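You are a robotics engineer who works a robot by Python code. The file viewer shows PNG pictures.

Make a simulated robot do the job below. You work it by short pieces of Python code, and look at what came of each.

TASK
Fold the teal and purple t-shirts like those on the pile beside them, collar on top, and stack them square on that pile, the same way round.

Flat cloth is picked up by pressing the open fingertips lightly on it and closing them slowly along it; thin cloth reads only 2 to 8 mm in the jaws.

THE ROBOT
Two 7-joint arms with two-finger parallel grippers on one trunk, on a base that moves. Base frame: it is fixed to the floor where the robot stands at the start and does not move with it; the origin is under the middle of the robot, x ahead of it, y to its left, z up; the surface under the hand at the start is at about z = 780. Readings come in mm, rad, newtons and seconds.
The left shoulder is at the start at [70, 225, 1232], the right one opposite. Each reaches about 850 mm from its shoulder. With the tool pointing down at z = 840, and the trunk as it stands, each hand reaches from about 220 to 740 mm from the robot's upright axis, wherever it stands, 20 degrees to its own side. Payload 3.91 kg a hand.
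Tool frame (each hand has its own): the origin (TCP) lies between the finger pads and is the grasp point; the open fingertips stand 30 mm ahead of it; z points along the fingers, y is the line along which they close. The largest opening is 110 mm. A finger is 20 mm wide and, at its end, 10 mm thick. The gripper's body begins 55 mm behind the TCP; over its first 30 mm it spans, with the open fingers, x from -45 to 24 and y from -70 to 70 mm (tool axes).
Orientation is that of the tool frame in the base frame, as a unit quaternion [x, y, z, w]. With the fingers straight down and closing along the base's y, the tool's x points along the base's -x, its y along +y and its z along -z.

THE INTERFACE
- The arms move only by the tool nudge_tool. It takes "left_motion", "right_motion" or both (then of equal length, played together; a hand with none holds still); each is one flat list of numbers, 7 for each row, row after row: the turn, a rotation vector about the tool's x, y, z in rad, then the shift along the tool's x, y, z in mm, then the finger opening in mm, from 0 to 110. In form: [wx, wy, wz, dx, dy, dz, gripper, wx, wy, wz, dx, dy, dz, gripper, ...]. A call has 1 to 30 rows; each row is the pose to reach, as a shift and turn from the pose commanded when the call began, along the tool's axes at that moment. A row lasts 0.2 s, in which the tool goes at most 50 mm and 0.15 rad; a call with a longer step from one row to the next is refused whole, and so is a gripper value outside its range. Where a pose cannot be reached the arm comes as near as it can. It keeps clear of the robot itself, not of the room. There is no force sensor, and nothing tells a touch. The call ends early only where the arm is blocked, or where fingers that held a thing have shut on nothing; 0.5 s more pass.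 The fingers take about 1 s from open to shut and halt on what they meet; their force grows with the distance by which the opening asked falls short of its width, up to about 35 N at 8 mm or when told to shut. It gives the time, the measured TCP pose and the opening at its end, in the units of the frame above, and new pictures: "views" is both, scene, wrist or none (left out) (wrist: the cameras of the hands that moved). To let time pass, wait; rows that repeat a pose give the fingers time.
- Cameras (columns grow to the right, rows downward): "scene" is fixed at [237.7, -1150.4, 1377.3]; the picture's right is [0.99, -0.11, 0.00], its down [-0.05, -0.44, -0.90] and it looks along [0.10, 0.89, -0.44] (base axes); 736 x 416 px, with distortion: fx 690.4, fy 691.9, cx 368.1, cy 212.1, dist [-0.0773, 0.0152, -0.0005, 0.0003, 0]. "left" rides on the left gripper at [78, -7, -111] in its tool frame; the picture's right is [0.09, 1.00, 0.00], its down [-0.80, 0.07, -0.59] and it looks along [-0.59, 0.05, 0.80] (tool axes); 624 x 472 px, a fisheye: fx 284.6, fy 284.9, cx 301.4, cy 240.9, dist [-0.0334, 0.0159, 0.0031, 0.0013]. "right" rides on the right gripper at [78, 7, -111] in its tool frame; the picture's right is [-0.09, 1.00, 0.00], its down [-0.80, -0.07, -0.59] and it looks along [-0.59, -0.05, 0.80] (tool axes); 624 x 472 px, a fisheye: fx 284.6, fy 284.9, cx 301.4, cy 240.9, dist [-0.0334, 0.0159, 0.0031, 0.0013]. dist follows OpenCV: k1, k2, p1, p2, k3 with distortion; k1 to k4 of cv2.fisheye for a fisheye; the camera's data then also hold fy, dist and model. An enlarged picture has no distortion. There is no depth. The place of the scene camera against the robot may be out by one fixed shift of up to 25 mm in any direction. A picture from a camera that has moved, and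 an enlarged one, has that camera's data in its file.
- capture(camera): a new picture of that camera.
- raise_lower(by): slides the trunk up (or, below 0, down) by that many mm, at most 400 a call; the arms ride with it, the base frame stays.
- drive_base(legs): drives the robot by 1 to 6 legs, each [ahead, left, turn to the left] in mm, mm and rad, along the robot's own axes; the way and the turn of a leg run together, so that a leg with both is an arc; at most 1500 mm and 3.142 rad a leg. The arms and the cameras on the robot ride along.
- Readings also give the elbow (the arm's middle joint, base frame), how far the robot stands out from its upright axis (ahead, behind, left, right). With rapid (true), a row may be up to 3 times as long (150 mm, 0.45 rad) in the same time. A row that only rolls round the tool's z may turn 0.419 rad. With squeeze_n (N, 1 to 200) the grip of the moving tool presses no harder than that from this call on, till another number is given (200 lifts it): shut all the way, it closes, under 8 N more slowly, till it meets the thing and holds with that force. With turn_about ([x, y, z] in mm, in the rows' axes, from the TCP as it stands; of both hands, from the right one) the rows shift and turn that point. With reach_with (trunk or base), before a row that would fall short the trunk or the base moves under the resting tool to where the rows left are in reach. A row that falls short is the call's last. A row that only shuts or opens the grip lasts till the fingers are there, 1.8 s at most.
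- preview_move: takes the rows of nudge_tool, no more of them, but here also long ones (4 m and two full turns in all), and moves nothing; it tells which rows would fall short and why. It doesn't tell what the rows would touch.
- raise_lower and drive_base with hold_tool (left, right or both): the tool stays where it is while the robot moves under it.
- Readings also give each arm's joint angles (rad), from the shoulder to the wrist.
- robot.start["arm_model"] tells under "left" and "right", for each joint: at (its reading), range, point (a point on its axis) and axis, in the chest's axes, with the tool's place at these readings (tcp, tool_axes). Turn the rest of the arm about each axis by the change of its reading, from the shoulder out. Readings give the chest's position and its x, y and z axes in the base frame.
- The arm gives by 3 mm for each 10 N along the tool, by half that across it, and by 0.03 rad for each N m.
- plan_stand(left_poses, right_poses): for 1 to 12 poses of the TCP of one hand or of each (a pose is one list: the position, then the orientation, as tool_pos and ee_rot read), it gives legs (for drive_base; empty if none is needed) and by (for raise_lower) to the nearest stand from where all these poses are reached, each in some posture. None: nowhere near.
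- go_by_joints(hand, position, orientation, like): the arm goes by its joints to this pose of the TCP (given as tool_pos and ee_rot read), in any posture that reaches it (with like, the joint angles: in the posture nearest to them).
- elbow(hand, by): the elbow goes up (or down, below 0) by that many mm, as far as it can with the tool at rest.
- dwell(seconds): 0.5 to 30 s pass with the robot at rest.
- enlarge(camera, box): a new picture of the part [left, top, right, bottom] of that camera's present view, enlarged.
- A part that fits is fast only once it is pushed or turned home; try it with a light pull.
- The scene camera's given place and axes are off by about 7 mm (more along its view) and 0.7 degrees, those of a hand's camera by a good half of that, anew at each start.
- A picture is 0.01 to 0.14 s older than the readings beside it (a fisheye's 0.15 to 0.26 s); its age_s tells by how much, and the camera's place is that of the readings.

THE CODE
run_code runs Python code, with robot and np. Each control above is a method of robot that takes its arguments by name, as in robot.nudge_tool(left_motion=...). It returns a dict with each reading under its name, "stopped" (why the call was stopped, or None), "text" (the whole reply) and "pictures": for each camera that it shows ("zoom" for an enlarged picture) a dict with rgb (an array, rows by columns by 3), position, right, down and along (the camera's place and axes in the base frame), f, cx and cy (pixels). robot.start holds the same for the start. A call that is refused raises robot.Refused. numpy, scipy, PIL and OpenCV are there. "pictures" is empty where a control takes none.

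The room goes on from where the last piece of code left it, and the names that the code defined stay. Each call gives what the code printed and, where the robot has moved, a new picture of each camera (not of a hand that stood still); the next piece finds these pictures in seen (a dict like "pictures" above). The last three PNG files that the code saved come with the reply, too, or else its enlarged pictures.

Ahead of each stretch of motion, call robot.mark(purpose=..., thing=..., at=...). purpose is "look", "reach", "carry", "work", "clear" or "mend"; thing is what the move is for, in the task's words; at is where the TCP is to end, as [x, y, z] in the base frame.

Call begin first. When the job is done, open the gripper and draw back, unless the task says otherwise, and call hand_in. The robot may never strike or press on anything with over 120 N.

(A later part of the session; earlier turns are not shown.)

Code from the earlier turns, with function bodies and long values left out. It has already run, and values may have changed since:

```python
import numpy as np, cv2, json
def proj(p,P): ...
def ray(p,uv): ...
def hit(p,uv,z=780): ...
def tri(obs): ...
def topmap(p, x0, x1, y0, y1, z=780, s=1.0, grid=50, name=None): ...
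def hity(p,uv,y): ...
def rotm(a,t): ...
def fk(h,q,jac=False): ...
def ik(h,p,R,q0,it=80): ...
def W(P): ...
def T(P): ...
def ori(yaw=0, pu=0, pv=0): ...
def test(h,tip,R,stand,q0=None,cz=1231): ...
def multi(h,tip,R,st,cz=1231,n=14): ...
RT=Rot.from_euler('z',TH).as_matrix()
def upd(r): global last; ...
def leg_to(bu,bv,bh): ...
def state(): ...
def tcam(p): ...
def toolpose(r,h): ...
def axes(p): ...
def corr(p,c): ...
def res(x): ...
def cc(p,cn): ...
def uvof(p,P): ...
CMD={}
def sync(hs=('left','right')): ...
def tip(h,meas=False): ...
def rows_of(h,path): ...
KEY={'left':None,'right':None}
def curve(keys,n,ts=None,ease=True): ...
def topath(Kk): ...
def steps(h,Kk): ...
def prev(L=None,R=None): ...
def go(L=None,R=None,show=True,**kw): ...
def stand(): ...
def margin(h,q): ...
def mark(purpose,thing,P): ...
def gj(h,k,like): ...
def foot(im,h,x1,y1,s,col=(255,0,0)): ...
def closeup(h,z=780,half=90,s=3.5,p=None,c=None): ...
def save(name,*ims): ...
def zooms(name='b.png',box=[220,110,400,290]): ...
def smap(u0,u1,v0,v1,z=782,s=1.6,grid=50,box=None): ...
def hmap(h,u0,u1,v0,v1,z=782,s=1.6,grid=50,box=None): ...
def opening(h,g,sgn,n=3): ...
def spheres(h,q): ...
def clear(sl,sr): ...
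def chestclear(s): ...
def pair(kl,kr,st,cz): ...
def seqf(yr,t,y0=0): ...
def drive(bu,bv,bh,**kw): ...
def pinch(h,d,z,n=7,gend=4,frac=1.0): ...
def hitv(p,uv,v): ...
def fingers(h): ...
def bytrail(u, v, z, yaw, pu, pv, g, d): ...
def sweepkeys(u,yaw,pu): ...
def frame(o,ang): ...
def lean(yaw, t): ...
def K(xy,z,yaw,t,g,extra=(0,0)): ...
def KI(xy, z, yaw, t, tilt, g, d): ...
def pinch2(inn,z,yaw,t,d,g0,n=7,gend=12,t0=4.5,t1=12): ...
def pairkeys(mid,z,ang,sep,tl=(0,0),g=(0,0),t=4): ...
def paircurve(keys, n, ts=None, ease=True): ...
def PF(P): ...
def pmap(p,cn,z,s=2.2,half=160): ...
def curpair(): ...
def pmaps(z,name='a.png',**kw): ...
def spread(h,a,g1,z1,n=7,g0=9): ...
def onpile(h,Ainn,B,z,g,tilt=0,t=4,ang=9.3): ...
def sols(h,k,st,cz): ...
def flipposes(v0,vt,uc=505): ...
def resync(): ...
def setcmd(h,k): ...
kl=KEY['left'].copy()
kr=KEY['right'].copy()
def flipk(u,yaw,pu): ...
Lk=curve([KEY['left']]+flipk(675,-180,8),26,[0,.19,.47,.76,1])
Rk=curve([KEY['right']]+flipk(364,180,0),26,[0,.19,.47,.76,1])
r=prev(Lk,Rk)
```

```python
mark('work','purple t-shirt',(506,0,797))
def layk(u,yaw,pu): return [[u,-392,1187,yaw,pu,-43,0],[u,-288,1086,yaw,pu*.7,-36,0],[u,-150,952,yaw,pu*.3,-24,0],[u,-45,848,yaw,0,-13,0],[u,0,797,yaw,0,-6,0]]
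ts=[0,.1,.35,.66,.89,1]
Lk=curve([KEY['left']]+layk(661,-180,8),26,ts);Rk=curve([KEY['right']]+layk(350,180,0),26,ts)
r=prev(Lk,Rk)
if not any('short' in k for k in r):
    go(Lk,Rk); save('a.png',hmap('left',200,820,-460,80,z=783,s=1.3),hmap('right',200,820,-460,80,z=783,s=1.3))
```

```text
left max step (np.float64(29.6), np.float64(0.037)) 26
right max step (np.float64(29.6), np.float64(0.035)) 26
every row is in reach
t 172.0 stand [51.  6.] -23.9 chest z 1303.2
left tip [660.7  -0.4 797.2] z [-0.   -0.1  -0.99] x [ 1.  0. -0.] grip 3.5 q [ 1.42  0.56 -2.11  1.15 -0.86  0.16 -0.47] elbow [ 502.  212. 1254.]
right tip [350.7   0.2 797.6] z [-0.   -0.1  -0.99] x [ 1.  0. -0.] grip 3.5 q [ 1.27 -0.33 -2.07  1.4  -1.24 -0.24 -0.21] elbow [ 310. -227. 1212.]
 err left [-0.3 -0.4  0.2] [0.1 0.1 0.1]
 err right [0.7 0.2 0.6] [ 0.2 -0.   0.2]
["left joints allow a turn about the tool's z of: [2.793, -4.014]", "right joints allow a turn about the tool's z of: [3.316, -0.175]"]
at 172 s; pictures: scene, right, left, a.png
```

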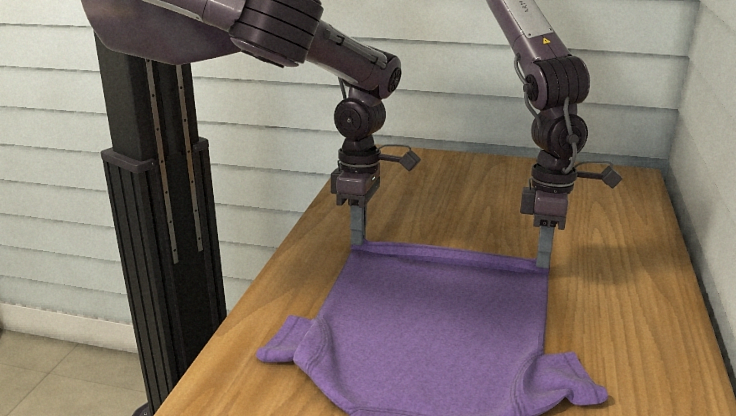

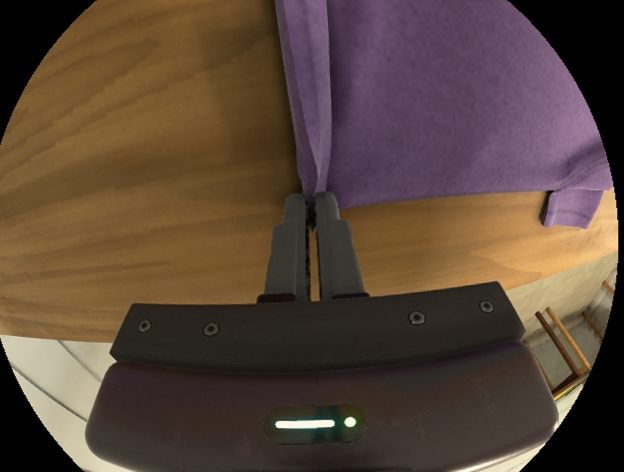

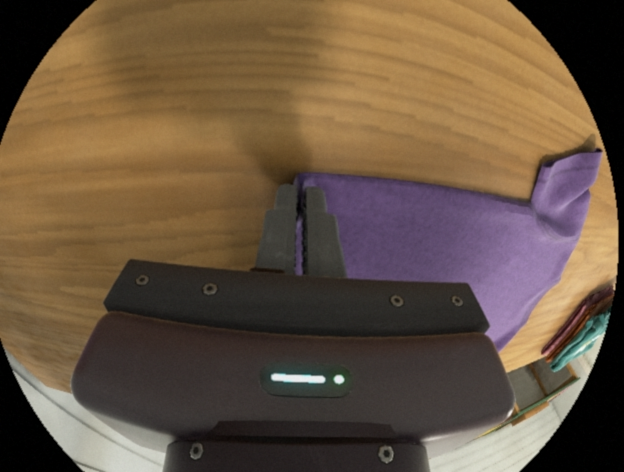

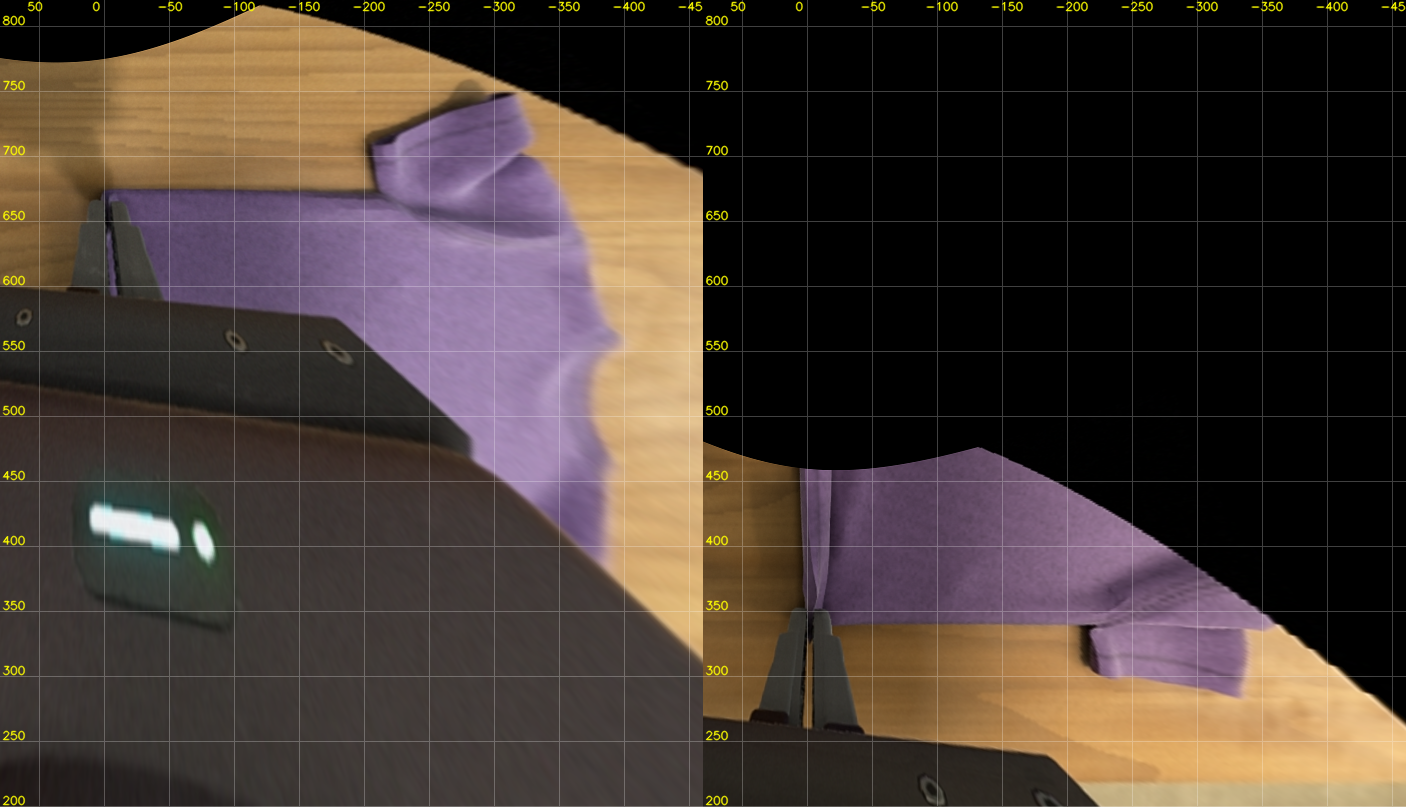

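```python
za=robot.enlarge(camera='scene',box=[240,230,630,416])['pictures']['zoom'];zb=robot.enlarge(camera='left',box=[470,130,624,360])['pictures']['zoom'];save('a.png',za['rgb'],zb['rgb'])
save('b.png',topmap(cc(za,'scene'),230,790,-440,40,z=783,s=1.6),topmap(cc(zb,'left'),230,790,-460,-150,z=783,s=1.6))
```

```text
at 172 s; pictures: a.png, b.png
```

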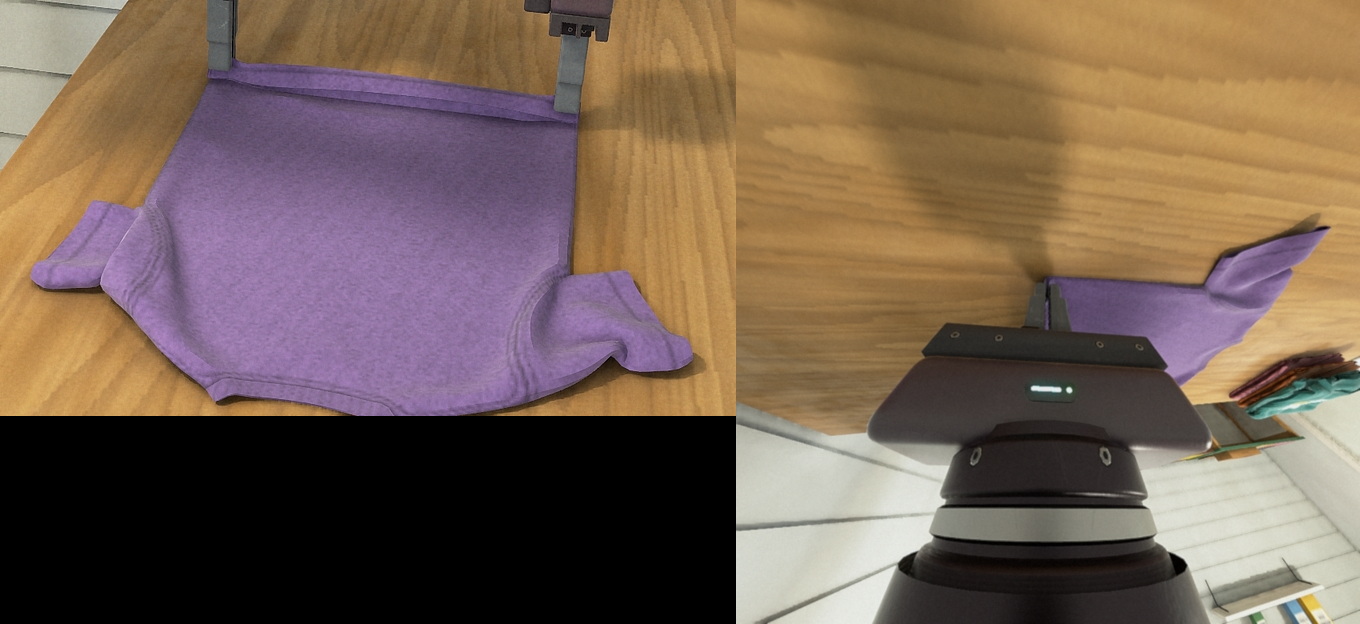

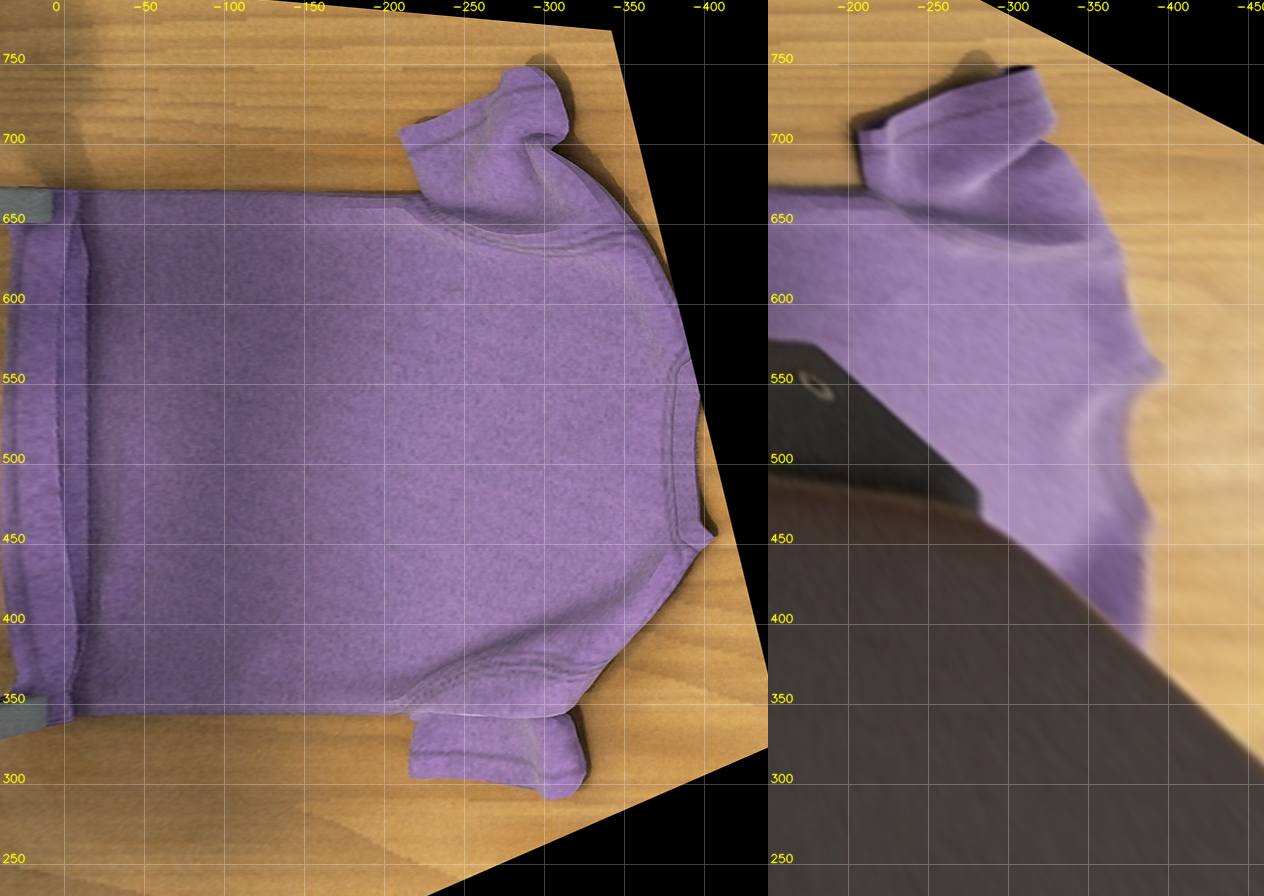

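```python
mark('clear','purple t-shirt',(506,60,800))
def hemsweep(u,yaw): return [bytrail(u,-40,797,yaw,0,-2,40,(0,-1)),bytrail(u,-38,793,yaw,0,4,42,(0,-1)),bytrail(u,0,792,yaw,0,12,44,(0,-1)),bytrail(u,40,790,yaw,0,20,44,(0,-1))]
kl=KEY['left'].copy();kl[6]=6;kr=KEY['right'].copy();kr[6]=6
ts=[0,.28,.42,.7,1]
Lk=curve([kl]+hemsweep(659,-180),15,ts,ease=False);Rk=curve([kr]+hemsweep(353,180),15,ts,ease=False)
r=prev(Lk,Rk)
if not any('short' in k for k in r):
    go(Lk,Rk); za=robot.enlarge(camera='scene',box=[240,200,630,416])['pictures']['zoom'];save('a.png',za['rgb'],topmap(cc(za,'scene'),260,790,-440,100,z=783,s=1.3))
```

```text
left max step (np.float64(10.2), np.float64(0.056)) 15
right max step (np.float64(10.2), np.float64(0.056)) 15
every row is in reach
t 175.5 stand [51.  6.] -23.9 chest z 1303.2
left tip [658.9  59.9 797.8] z [ 0.    0.34 -0.94] x [1. 0. 0.] grip 43.5 q [ 1.41  0.28 -2.26  0.9  -1.2   0.16 -0.44] elbow [ 497.  133. 1245.]
right tip [353.4  60.3 798.1] z [-0.    0.34 -0.94] x [1. 0. 0.] grip 43.5 q [ 1.2  -0.08 -2.    1.54 -0.82 -0.22 -0.46] elbow [ 291. -297. 1187.]
 err left [-0.1 -0.8  0.3] [-0.  -0.1  0.2]
 err right [ 0.4 -0.4  0.6] [-0.1  0.   0.1]
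["left joints allow a turn about the tool's z of: [2.618, -3.665]", "right joints allow a turn about the tool's z of: [4.363, -1.92]"]
at 176 s; pictures: scene, right, left, a.png
```

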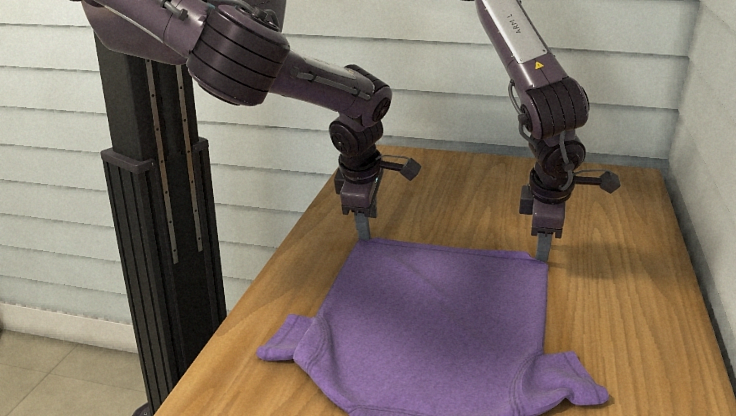

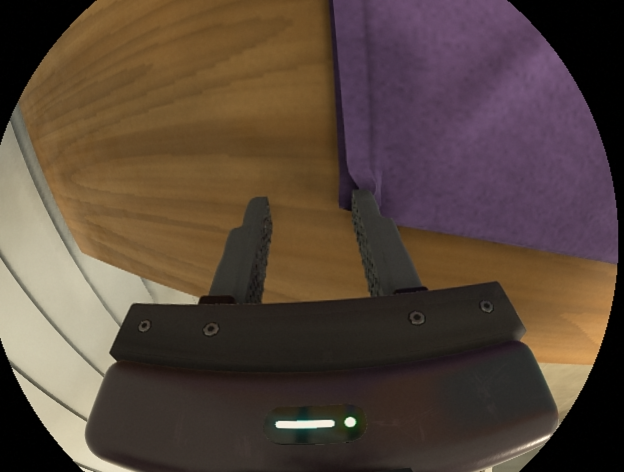

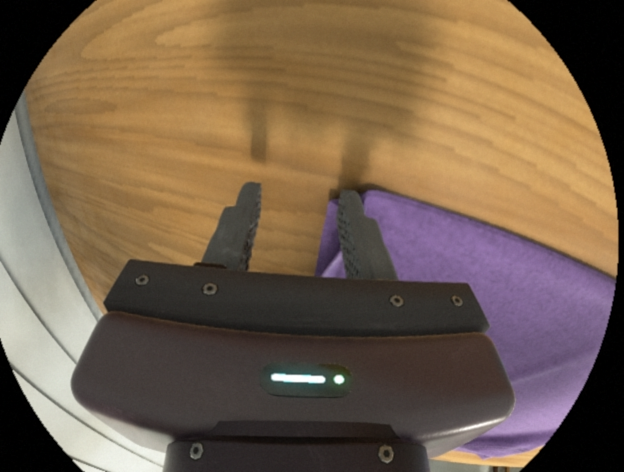

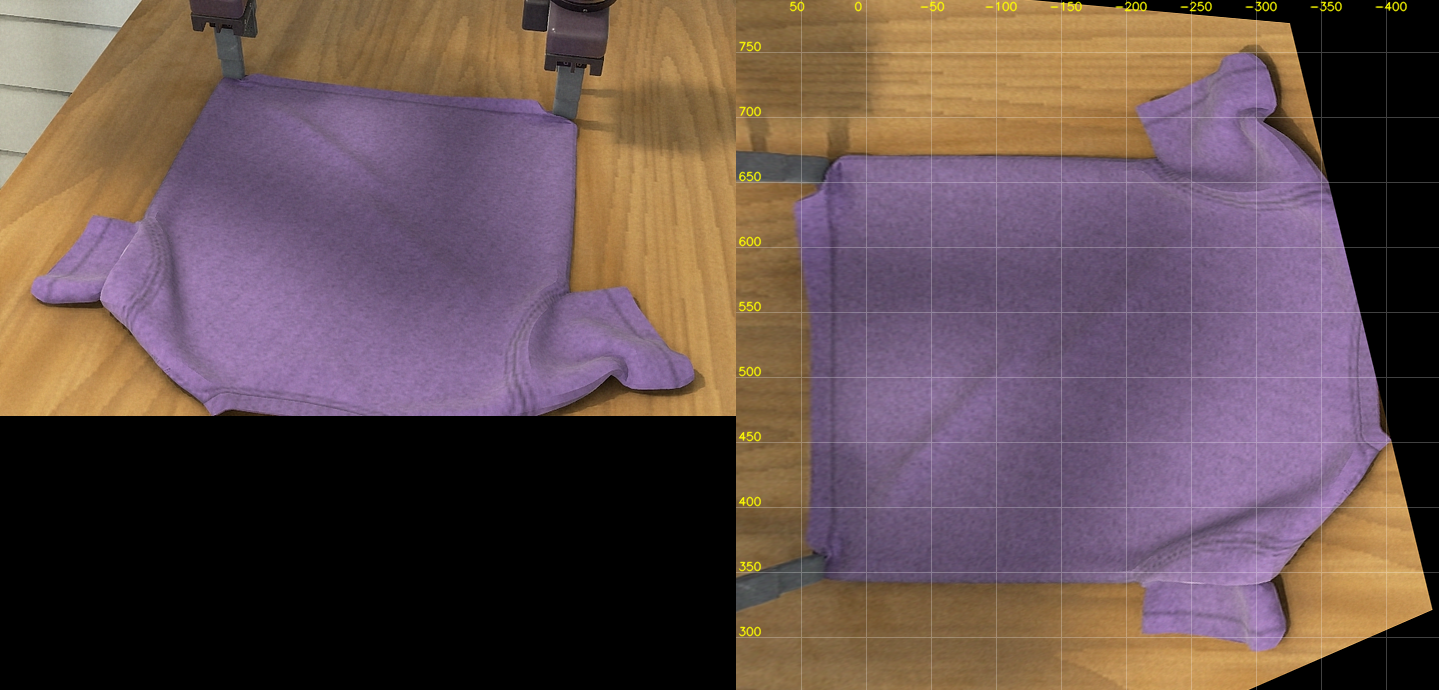

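```python
pn=[((368,31,782,-90,0,0),(312,-300,782,90,0,0)),((436,31,795,-90,-42,0),(515,-290,798,90,-30,0)),((646,31,782,-90,0,0),(722,-285,782,90,0,0)),((556,31,796,-90,46,0),(487,-290,803,90,33,0)),((436,-358,783,-8,3,0),(576,-358,783,180,-3,0))]
for cz in (1303,1240):
  for st in [(32,-127,0),(104,-321,23),(70,-300,20),(50,-310,22),(85,-340,28),(75,-200,10),(60,-360,30)]:
    print(cz,st,[pair(a,b,st,cz) for a,b in pn])
```

```text
1303 (32, -127, 0) ['142(1.2,1.0)', 'LR', 'R', '182(0.7,0.4)', 'L']
1303 (104, -321, 23) ['78(0.6,1.9)', 'L', 'L', '118(0.2,1.3)', '58(2.6,-0.4)']
1303 (70, -300, 20) ['95(0.7,1.7)', 'L', 'L', '135(0.3,1.2)', '54(2.4,-0.5)']
1303 (50, -310, 22) ['108(0.7,1.7)', 'L', 'L', '148(0.3,1.2)', '55(2.2,-0.5)']
1303 (85, -340, 28) ['90(0.6,1.9)', 'L', 'L', '133(0.2,1.4)', '58(2.4,-0.3)']
1303 (75, -200, 10) ['97(1.0,1.4)', 'L', '174(0.6,0.8)', '137(0.4,0.7)', 'L']
1303 (60, -360, 30) ['108(0.5,1.9)', 'L', 'L', '148(0.2,1.5)', '58(2.2,-0.4)']
1240 (32, -127, 0) ['106(1.3,1.3)', '133(0.6,0.5)', 'R', '155(0.8,0.9)', 'L']
1240 (104, -321, 23) ['32(0.7,2.3)', 'L', '166(0.4,1.1)', '68(0.2,2.5)', '58(2.7,-0.3)']
1240 (70, -300, 20) ['50(0.8,2.0)', 'L', 'L', '103(0.3,2.2)', '56(2.7,-0.4)']
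1240 (50, -310, 22) ['65(0.7,2.0)', 'L', 'L', '119(0.3,2.0)', '49(2.5,-0.4)']
1240 (85, -340, 28) ['44(0.6,2.3)', 'L', 'L', '90(0.2,2.5)', '58(2.6,-0.3)']
1240 (75, -200, 10) ['46(1.1,1.6)', '164(0.5,0.9)', '206(0.6,0.5)', '96(0.5,1.1)', 'L']
1240 (60, -360, 30) ['66(0.6,2.1)', 'L', 'L', '119(0.3,2.3)', '59(2.4,-0.3)']
at 176 s; pictures: none, as the robot has not moved
```

```python
for cz in (1250,):
  for st in [(100,-290,20),(95,-275,18),(100,-300,24),(90,-260,18),(100,-270,22)]:
    print(cz,st,pair(*pn[0],st,cz),[pair((436,31,795,-90,-t,0),(515,-290,798,90,-30,0),st,cz) for t in(25,33,40)],pair(*pn[2],st,cz),pair(*pn[3],st,cz),[pair((436,-358,783,y,t,0),(576,-358,783,180,-t,0),st,cz) for y,t in((-8,3),(-20,3),(-180,10))])
```

```text
1250 (100, -290, 20) 38(0.8,2.1) ['215(0.5,1.1)', '190(0.4,1.1)', 'L'] 180(0.4,1.1) 84(0.3,1.2) ['58(2.7,-0.4)', '50(2.4,-0.4)', '41(-0.2,-0.4)']
1250 (95, -275, 18) 40(0.8,2.0) ['214(0.6,1.1)', '190(0.5,1.1)', 'L'] 187(0.5,1.0) 86(0.3,1.2) ['52(2.7,-0.4)', '50(2.5,-0.4)', '41(-0.2,-0.5)']
1250 (100, -300, 24) 37(0.7,2.2) ['213(0.4,1.1)', '186(0.3,1.1)', 'L'] L 82(0.3,1.1) ['52(2.6,-0.3)', '50(2.4,-0.3)', '41(-0.3,-0.2)']
1250 (90, -260, 18) 40(0.9,1.9) ['213(0.6,1.0)', '189(0.5,1.0)', 'L'] 180(0.5,1.0) 86(0.3,2.1) ['L', 'L', '41(-0.4,-0.5)']
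1250 (100, -270, 22) 34(0.8,2.0) ['216(0.5,1.1)', '190(0.4,1.1)', 'L'] 162(0.4,1.1) 76(0.3,1.3) ['L', 'L', 'L']
at 176 s; pictures: none, as the robot has not moved
```

```python
def rel(P,stA,stB):
    d=np.array(P[:2])-stB[:2]; a=np.radians(stA[2]-stB[2]); c,s=np.cos(a),np.sin(a)
    return [stA[0]+c*d[0]-s*d[1],stA[1]+s*d[0]+c*d[1],P[2],P[3]+stA[2]-stB[2],*P[4:]]
SB=(96,-283,19); SA=stand()
tl=rel([372,31,915,-90,0,0,35],SA,SB);tr=rel([335,-300,925,90,0,0,40],SA,SB);print(np.round(tl),np.round(tr))
mark('reach','purple t-shirt',(340,-135,860))
Lk=curve([KEY['left'],[655,62,835,-178,0,16,43],tl],21,[0,.17,1]);Rk=curve([KEY['right'],[352,50,840,172,0,16,43],tr],21,[0,.17,1])
r=prev(Lk,Rk)
```

```text
[ 467.   49.  915. -133.    0.    0.   35.] [ 215. -169.  925.   47.    0.    0.   40.]
left max step (np.float64(16.8), np.float64(0.067)) 21
right max step (np.float64(21.7), np.float64(0.175)) 21
every row is in reach
at 176 s; pictures: scene
```

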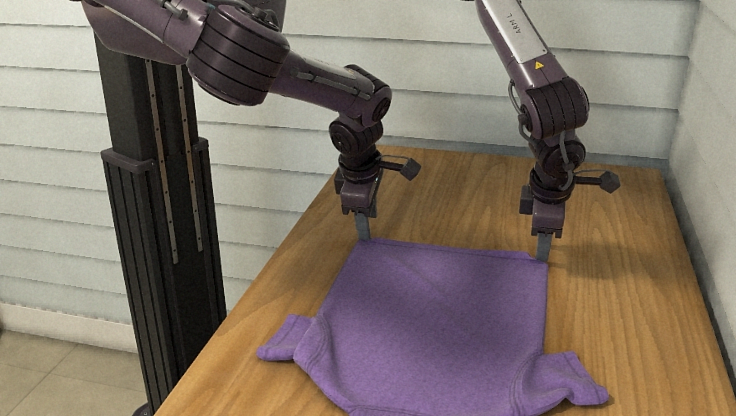

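```python
Lk=curve([KEY['left'],[655,62,835,-176,0,16,43],tl],24,[0,.18,1]);Rk=curve([KEY['right'],[352,50,840,168,0,16,43],tr],24,[0,.18,1])
print(steps('right',Rk))
if steps('right',Rk)[1]<0.149:
    go(Lk,Rk,show=False); drive(*SB); upd(robot.raise_lower(by=-55));resync();state()
    save('a.png',hmap('left',260,520,-80,100,z=783,s=2.6,grid=20),hmap('right',230,490,-440,-180,z=785,s=2.6,grid=20))
    Z=zooms(box=[190,60,430,300])
```

```text
(np.float64(19.3), np.float64(0.143))
t 184.1 stand [  97. -273.] 19.1 chest z 1307.0
left tip [372.6  37.3 915.4] z [ 0.  0. -1.] x [-0.01  1.    0.  ] grip 34.5 q [ 1.57  0.94 -1.93  2.13 -1.26 -0.2   0.83] elbow [ 194.  242. 1299.]
right tip [ 337.1 -293.   925.7] z [ 0.  0. -1.] x [ 0.01 -1.   -0.  ] grip 40.5 q [ 1.62  0.44 -2.05  2.46 -1.23 -0.32  2.29] elbow [ 537. -477. 1313.]
{'left': array([372.62,  37.29, 915.4 , -89.7 ,   0.  ,  -0.  ,  35.  ]), 'right': array([ 337.1 , -293.04,  925.7 ,   90.37,    0.07,    0.09,   40.  ])}
t 185.3 stand [  97. -274.] 19.1 chest z 1251.7
left tip [372.8  35.8 861.5] z [ 0.  0. -1.] x [-0.01  1.    0.  ] grip 34.5 q [ 1.57  0.94 -1.93  2.13 -1.26 -0.19  0.84] elbow [ 194.  241. 1245.]
right tip [ 337.5 -294.1  870.9] z [ 0.  0. -1.] x [ 0.01 -1.   -0.  ] grip 40.5 q [ 1.63  0.44 -2.04  2.46 -1.24 -0.32  2.29] elbow [ 537. -477. 1258.]
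at 185 s; pictures: scene, right, left, a.png, b.png
```

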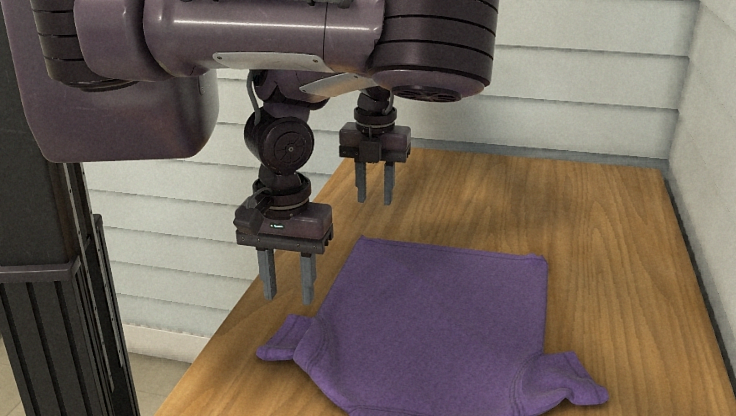

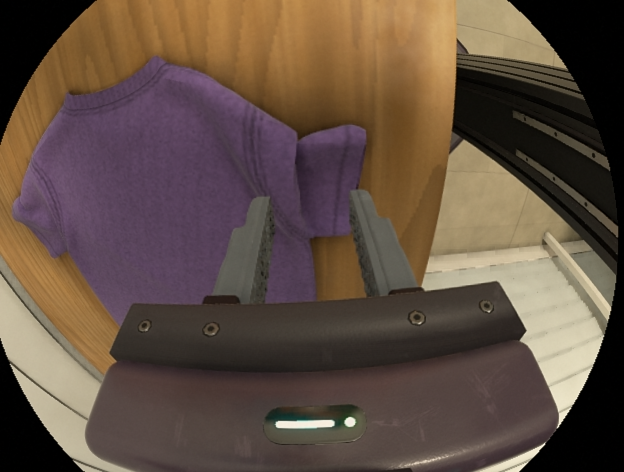

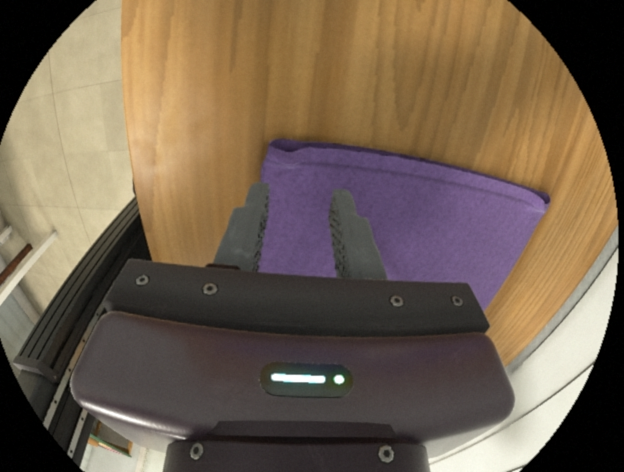

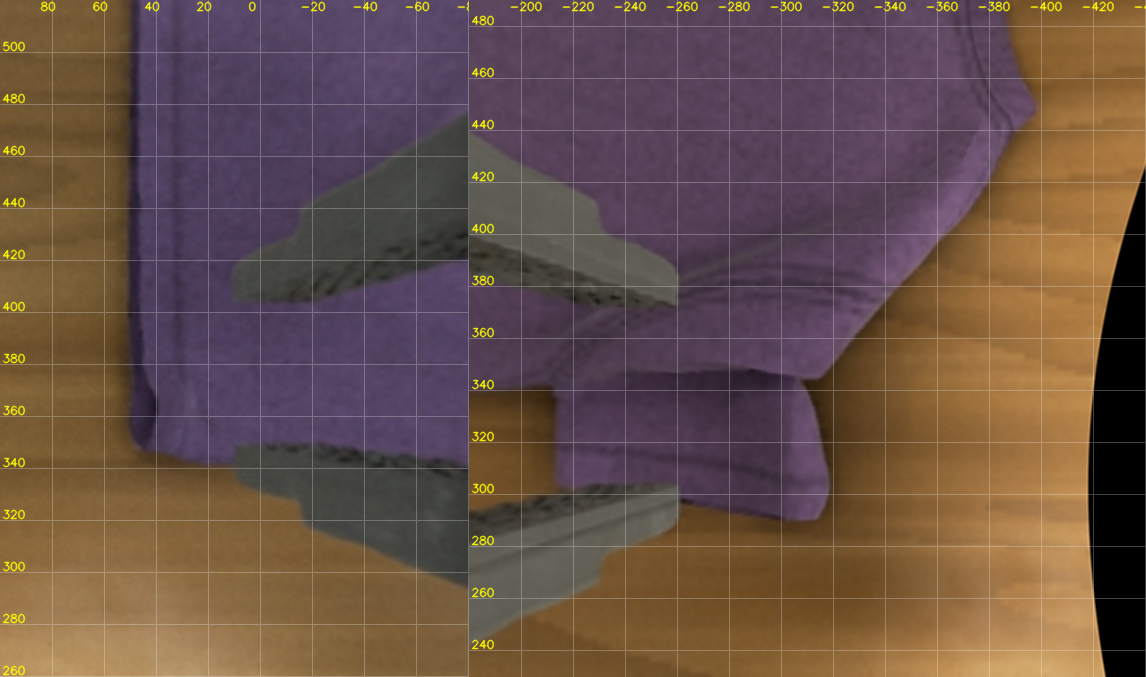

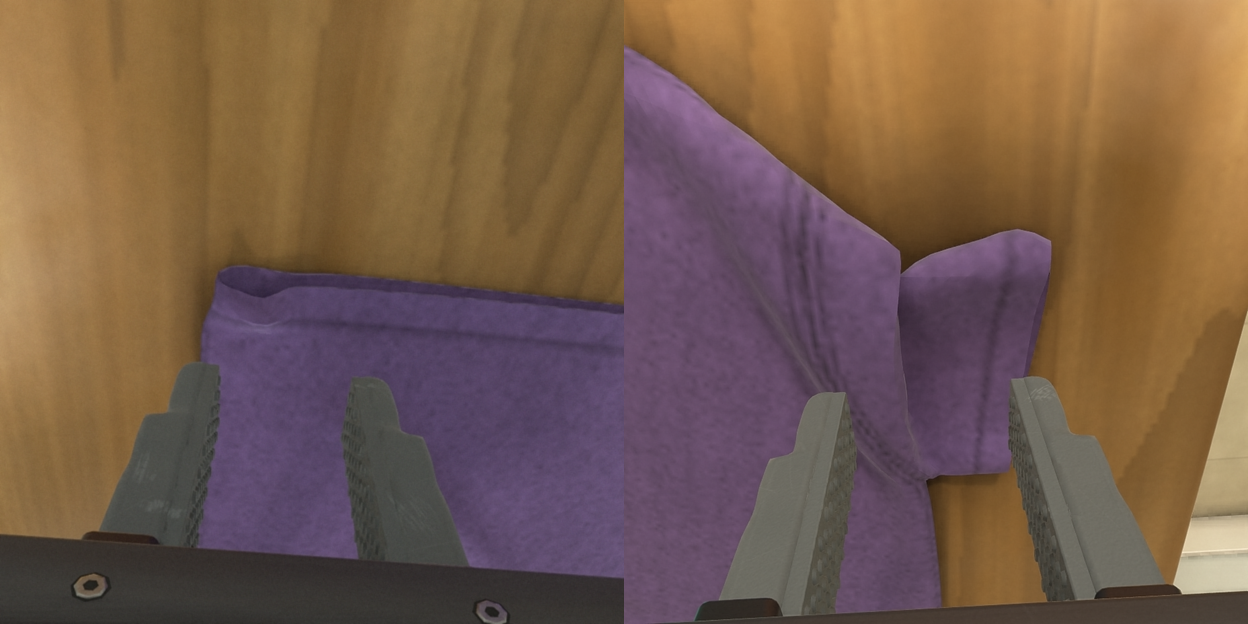

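```python
save('a.png',hmap('left',300,720,-120,80,z=783,s=2,grid=20),hmap('right',300,780,-440,-180,z=784,s=2,grid=20))
Lk=curve([KEY['left'],[364,35,805,-90,0,0,34],[364,35,779.5,-90,0,0,34]],8,[0,.62,1]);Rk=curve([KEY['right'],[316,-299,815,90,0,0,33],[316,-299,779.5,90,0,0,33]],8,[0,.55,1])
ts=[0,.14,.32,.52,.75,1]
Lf=curve([[379,35,779.5,-90,0,0,0],[382,35,793,-90,0,0,0],[394,35,809,-90,-6,0,0],[415,35,818,-90,-16,0,0],[436,35,811,-90,-27,0,0],[450,35,795,-90,-35,0,0]],17,ts)
Rf=curve([[330,-299,779.5,90,0,0,0],[332,-298,830,90,0,0,0],[360,-295,882,92,-5,0,0],[412,-293,902,98,-14,0,0],[480,-291,868,105,-24,0,0],[520,-291,800,110,-32,0,0]],17,ts)
r=prev(np.vstack([Lk,Lf]),np.vstack([Rk,Rf]))
```

```text
left max step (np.float64(15.6), np.float64(0.068)) 25
right max step (np.float64(27.9), np.float64(0.075)) 25
every row is in reach
at 185 s; pictures: scene, a.png
```

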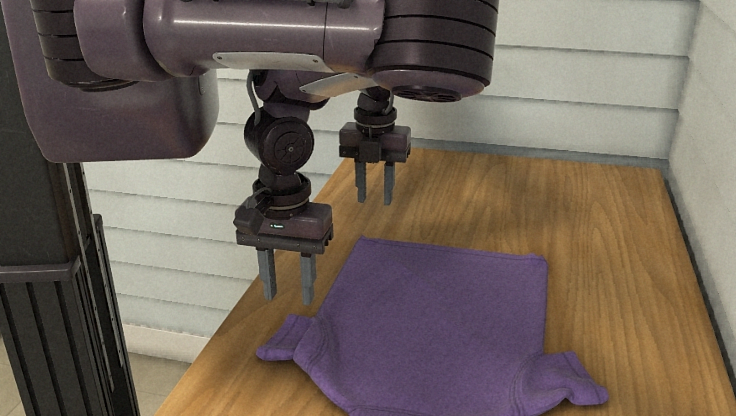

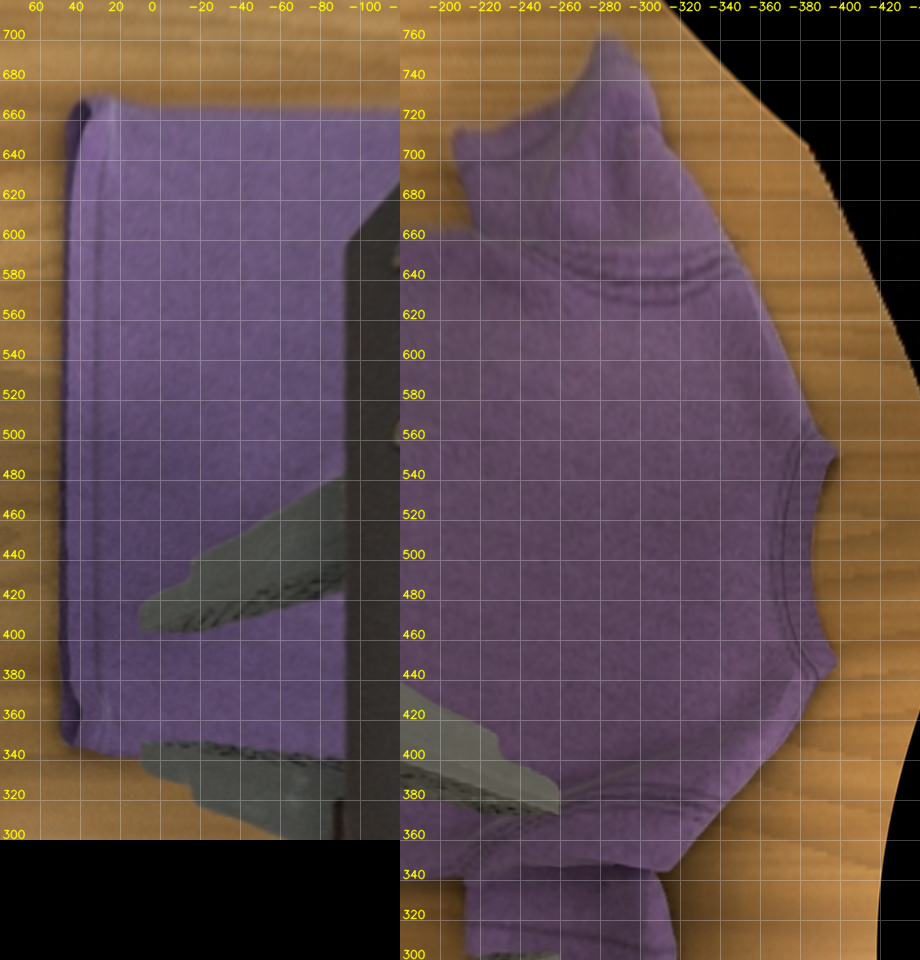

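```python
mark('reach','purple t-shirt',(340,-132,782))
go(Lk,Rk); Z=zooms(box=[210,110,410,300])
```

```text
t 188.1 stand [  97. -274.] 19.1 chest z 1252.4
left tip [364.7  35.  782.5] z [ 0.01  0.   -1.  ] x [0. 1. 0.] grip 34.2 q [ 1.39  0.89 -2.    1.99 -1.08 -0.34  0.71] elbow [ 203.  235. 1208.]
right tip [ 314.8 -299.   783.1] z [ 0.01  0.   -1.  ] x [ 0. -1. -0.] grip 34.5 q [ 1.4   0.35 -2.23  2.26 -1.08 -0.58  2.15] elbow [ 530. -457. 1190.]
 err left [0.7 0.  3. ] [-0.1 -0.3 -0.1]
 err right [-1.2  0.   3.6] [-0.  -0.6  0. ]
["left joints allow a turn about the tool's z of: [3.84, -2.269]", "right joints allow a turn about the tool's z of: [1.047, -5.236]"]
at 188 s; pictures: scene, right, left, b.png
```

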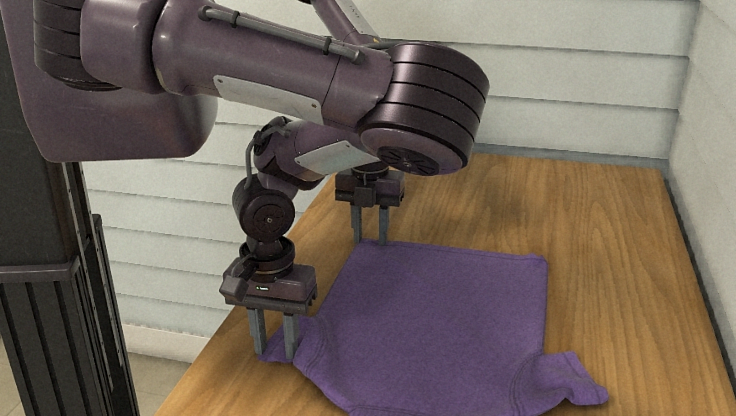

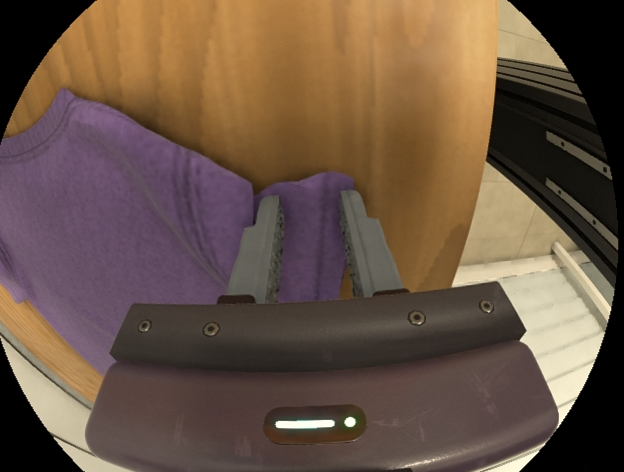

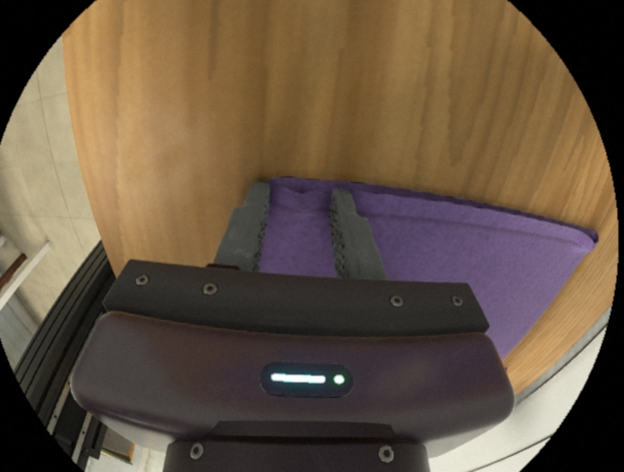

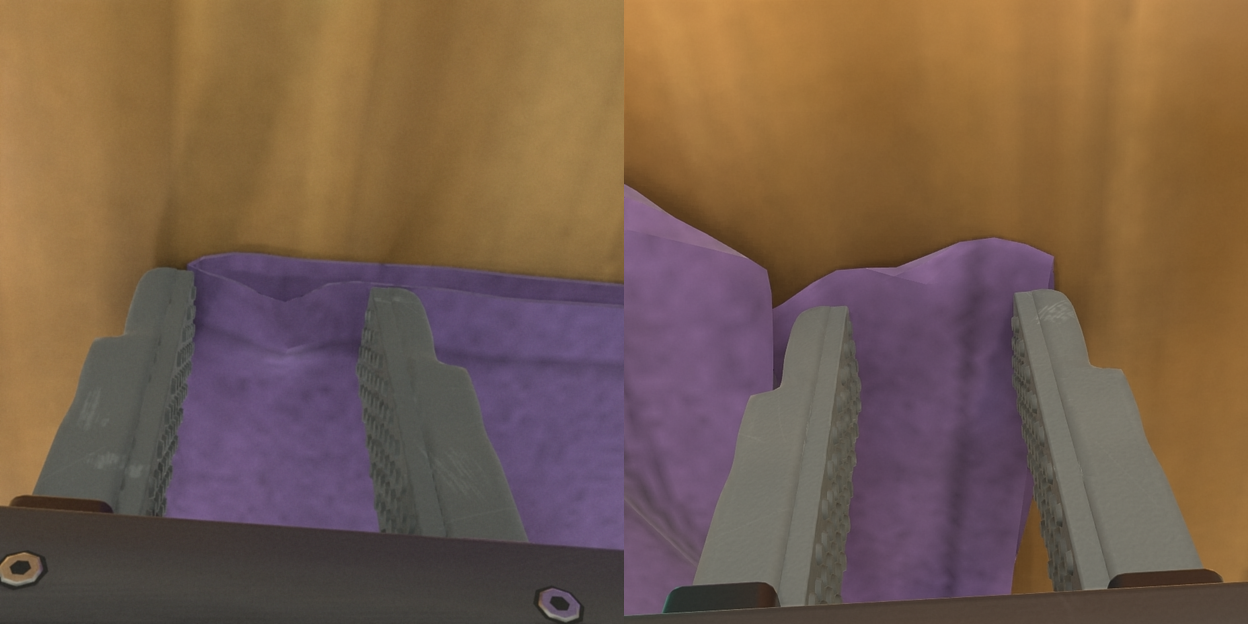

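```python
mark('work','purple t-shirt',(485,-128,798))
go(pinch('left',(1,0),779.5,n=4),pinch('right',(1,0),779.5,n=4)); Z=zooms()
```

```text
t 189.7 stand [  97. -274.] 19.1 chest z 1252.4
left tip [381.3  34.6 782.7] z [ 0.01 -0.   -1.  ] x [ 0.  1. -0.] grip 6.2 q [ 1.39  0.86 -1.98  1.94 -1.08 -0.31  0.7 ] elbow [ 212.  230. 1207.]
right tip [ 330.6 -298.9  783.2] z [ 0.  0. -1.] x [ 0. -1. -0.] grip 2.2 q [ 1.42  0.4  -2.23  2.25 -1.06 -0.55  2.08] elbow [ 532. -470. 1198.]
 err left [ 2.3 -0.4  3.2] [-0.2 -0.3 -0.1]
 err right [0.1 0.1 3.7] [ 0.1 -0.1  0.2]
["left joints allow a turn about the tool's z of: [3.84, -2.443]", "right joints allow a turn about the tool's z of: [1.047, -5.236]"]
at 190 s; pictures: scene, right, left, b.png
```

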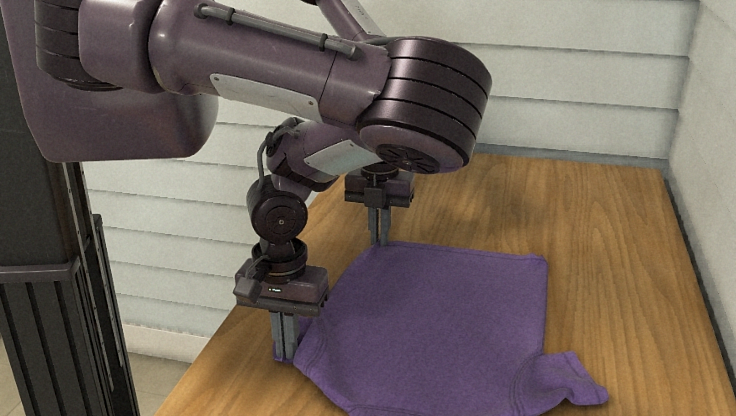

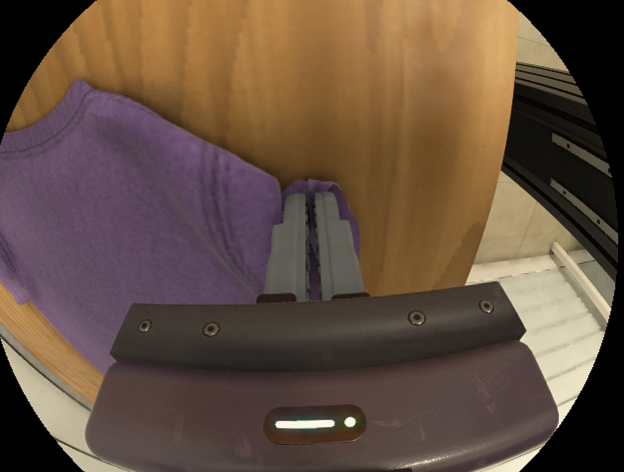

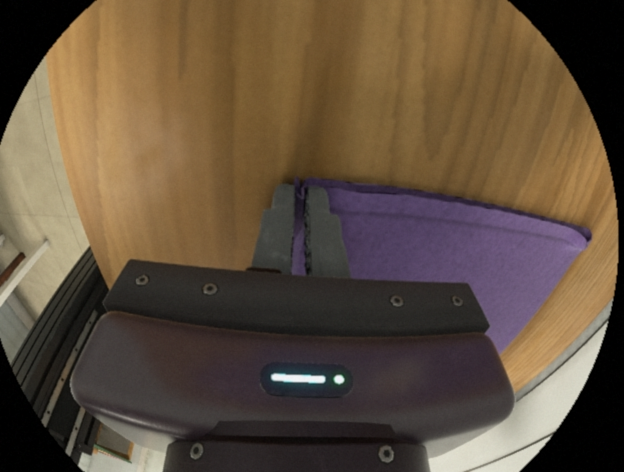

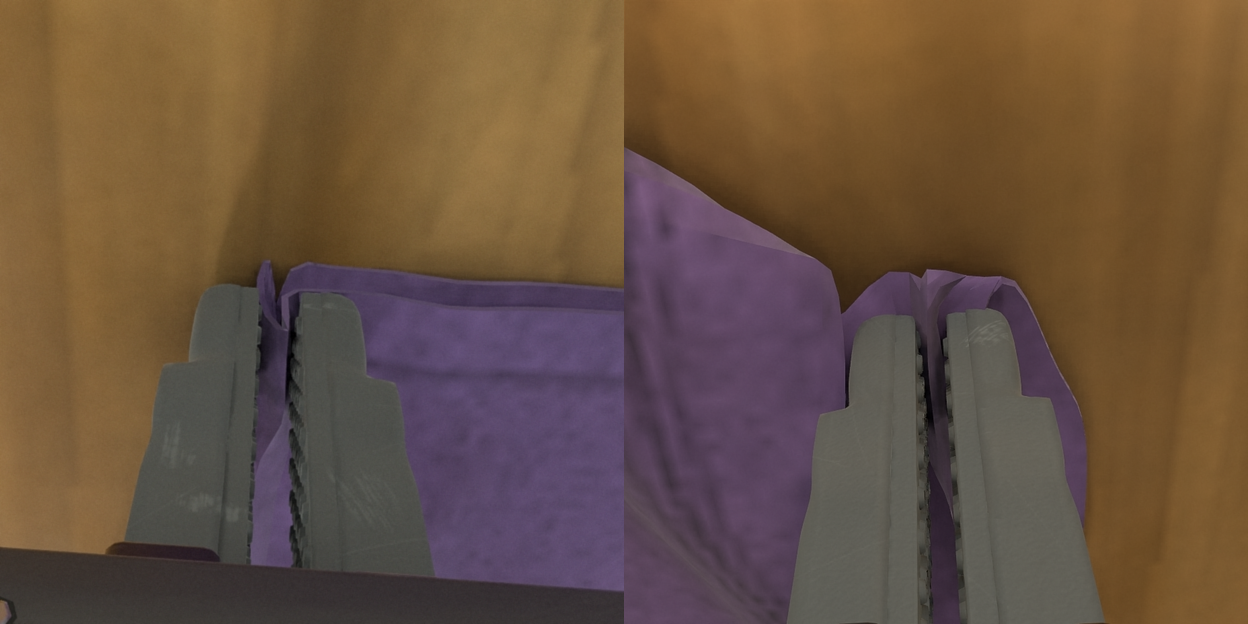

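```python
go(Lf[:9],Rf[:9]); Z=zooms(box=[170,70,450,310]); za=robot.enlarge(camera='scene',box=[280,220,480,416])['pictures']['zoom'];save('a.png',za['rgb'],hmap('right',330,600,-440,-200,z=784,s=2,grid=20))
```

```text
t 192.7 stand [  97. -274.] 19.1 chest z 1251.7
left tip [418.   35.5 816.9] z [-0.29  0.   -0.96] x [-0.  1.  0.] grip 3.0 q [ 1.52  0.56 -2.01  1.6  -1.33  0.13  0.7 ] elbow [ 291.  181. 1231.]
right tip [ 416.7 -292.6  900.5] z [-0.26 -0.   -0.97] x [ 0.14 -0.99 -0.04] grip 2.2 q [ 1.76  0.72 -2.02  2.21 -1.17  0.17  1.63] elbow [ 519. -563. 1287.]
 err left [ 1.2  0.5 -1. ] [0.1 0.  0.1]
 err right [-0.3  0.2 -1.2] [0.  0.2 0.1]
["left joints allow a turn about the tool's z of: [3.84, -2.269]", "right joints allow a turn about the tool's z of: [1.396, -4.712]"]
at 193 s; pictures: scene, right, left, b.png, a.png
```

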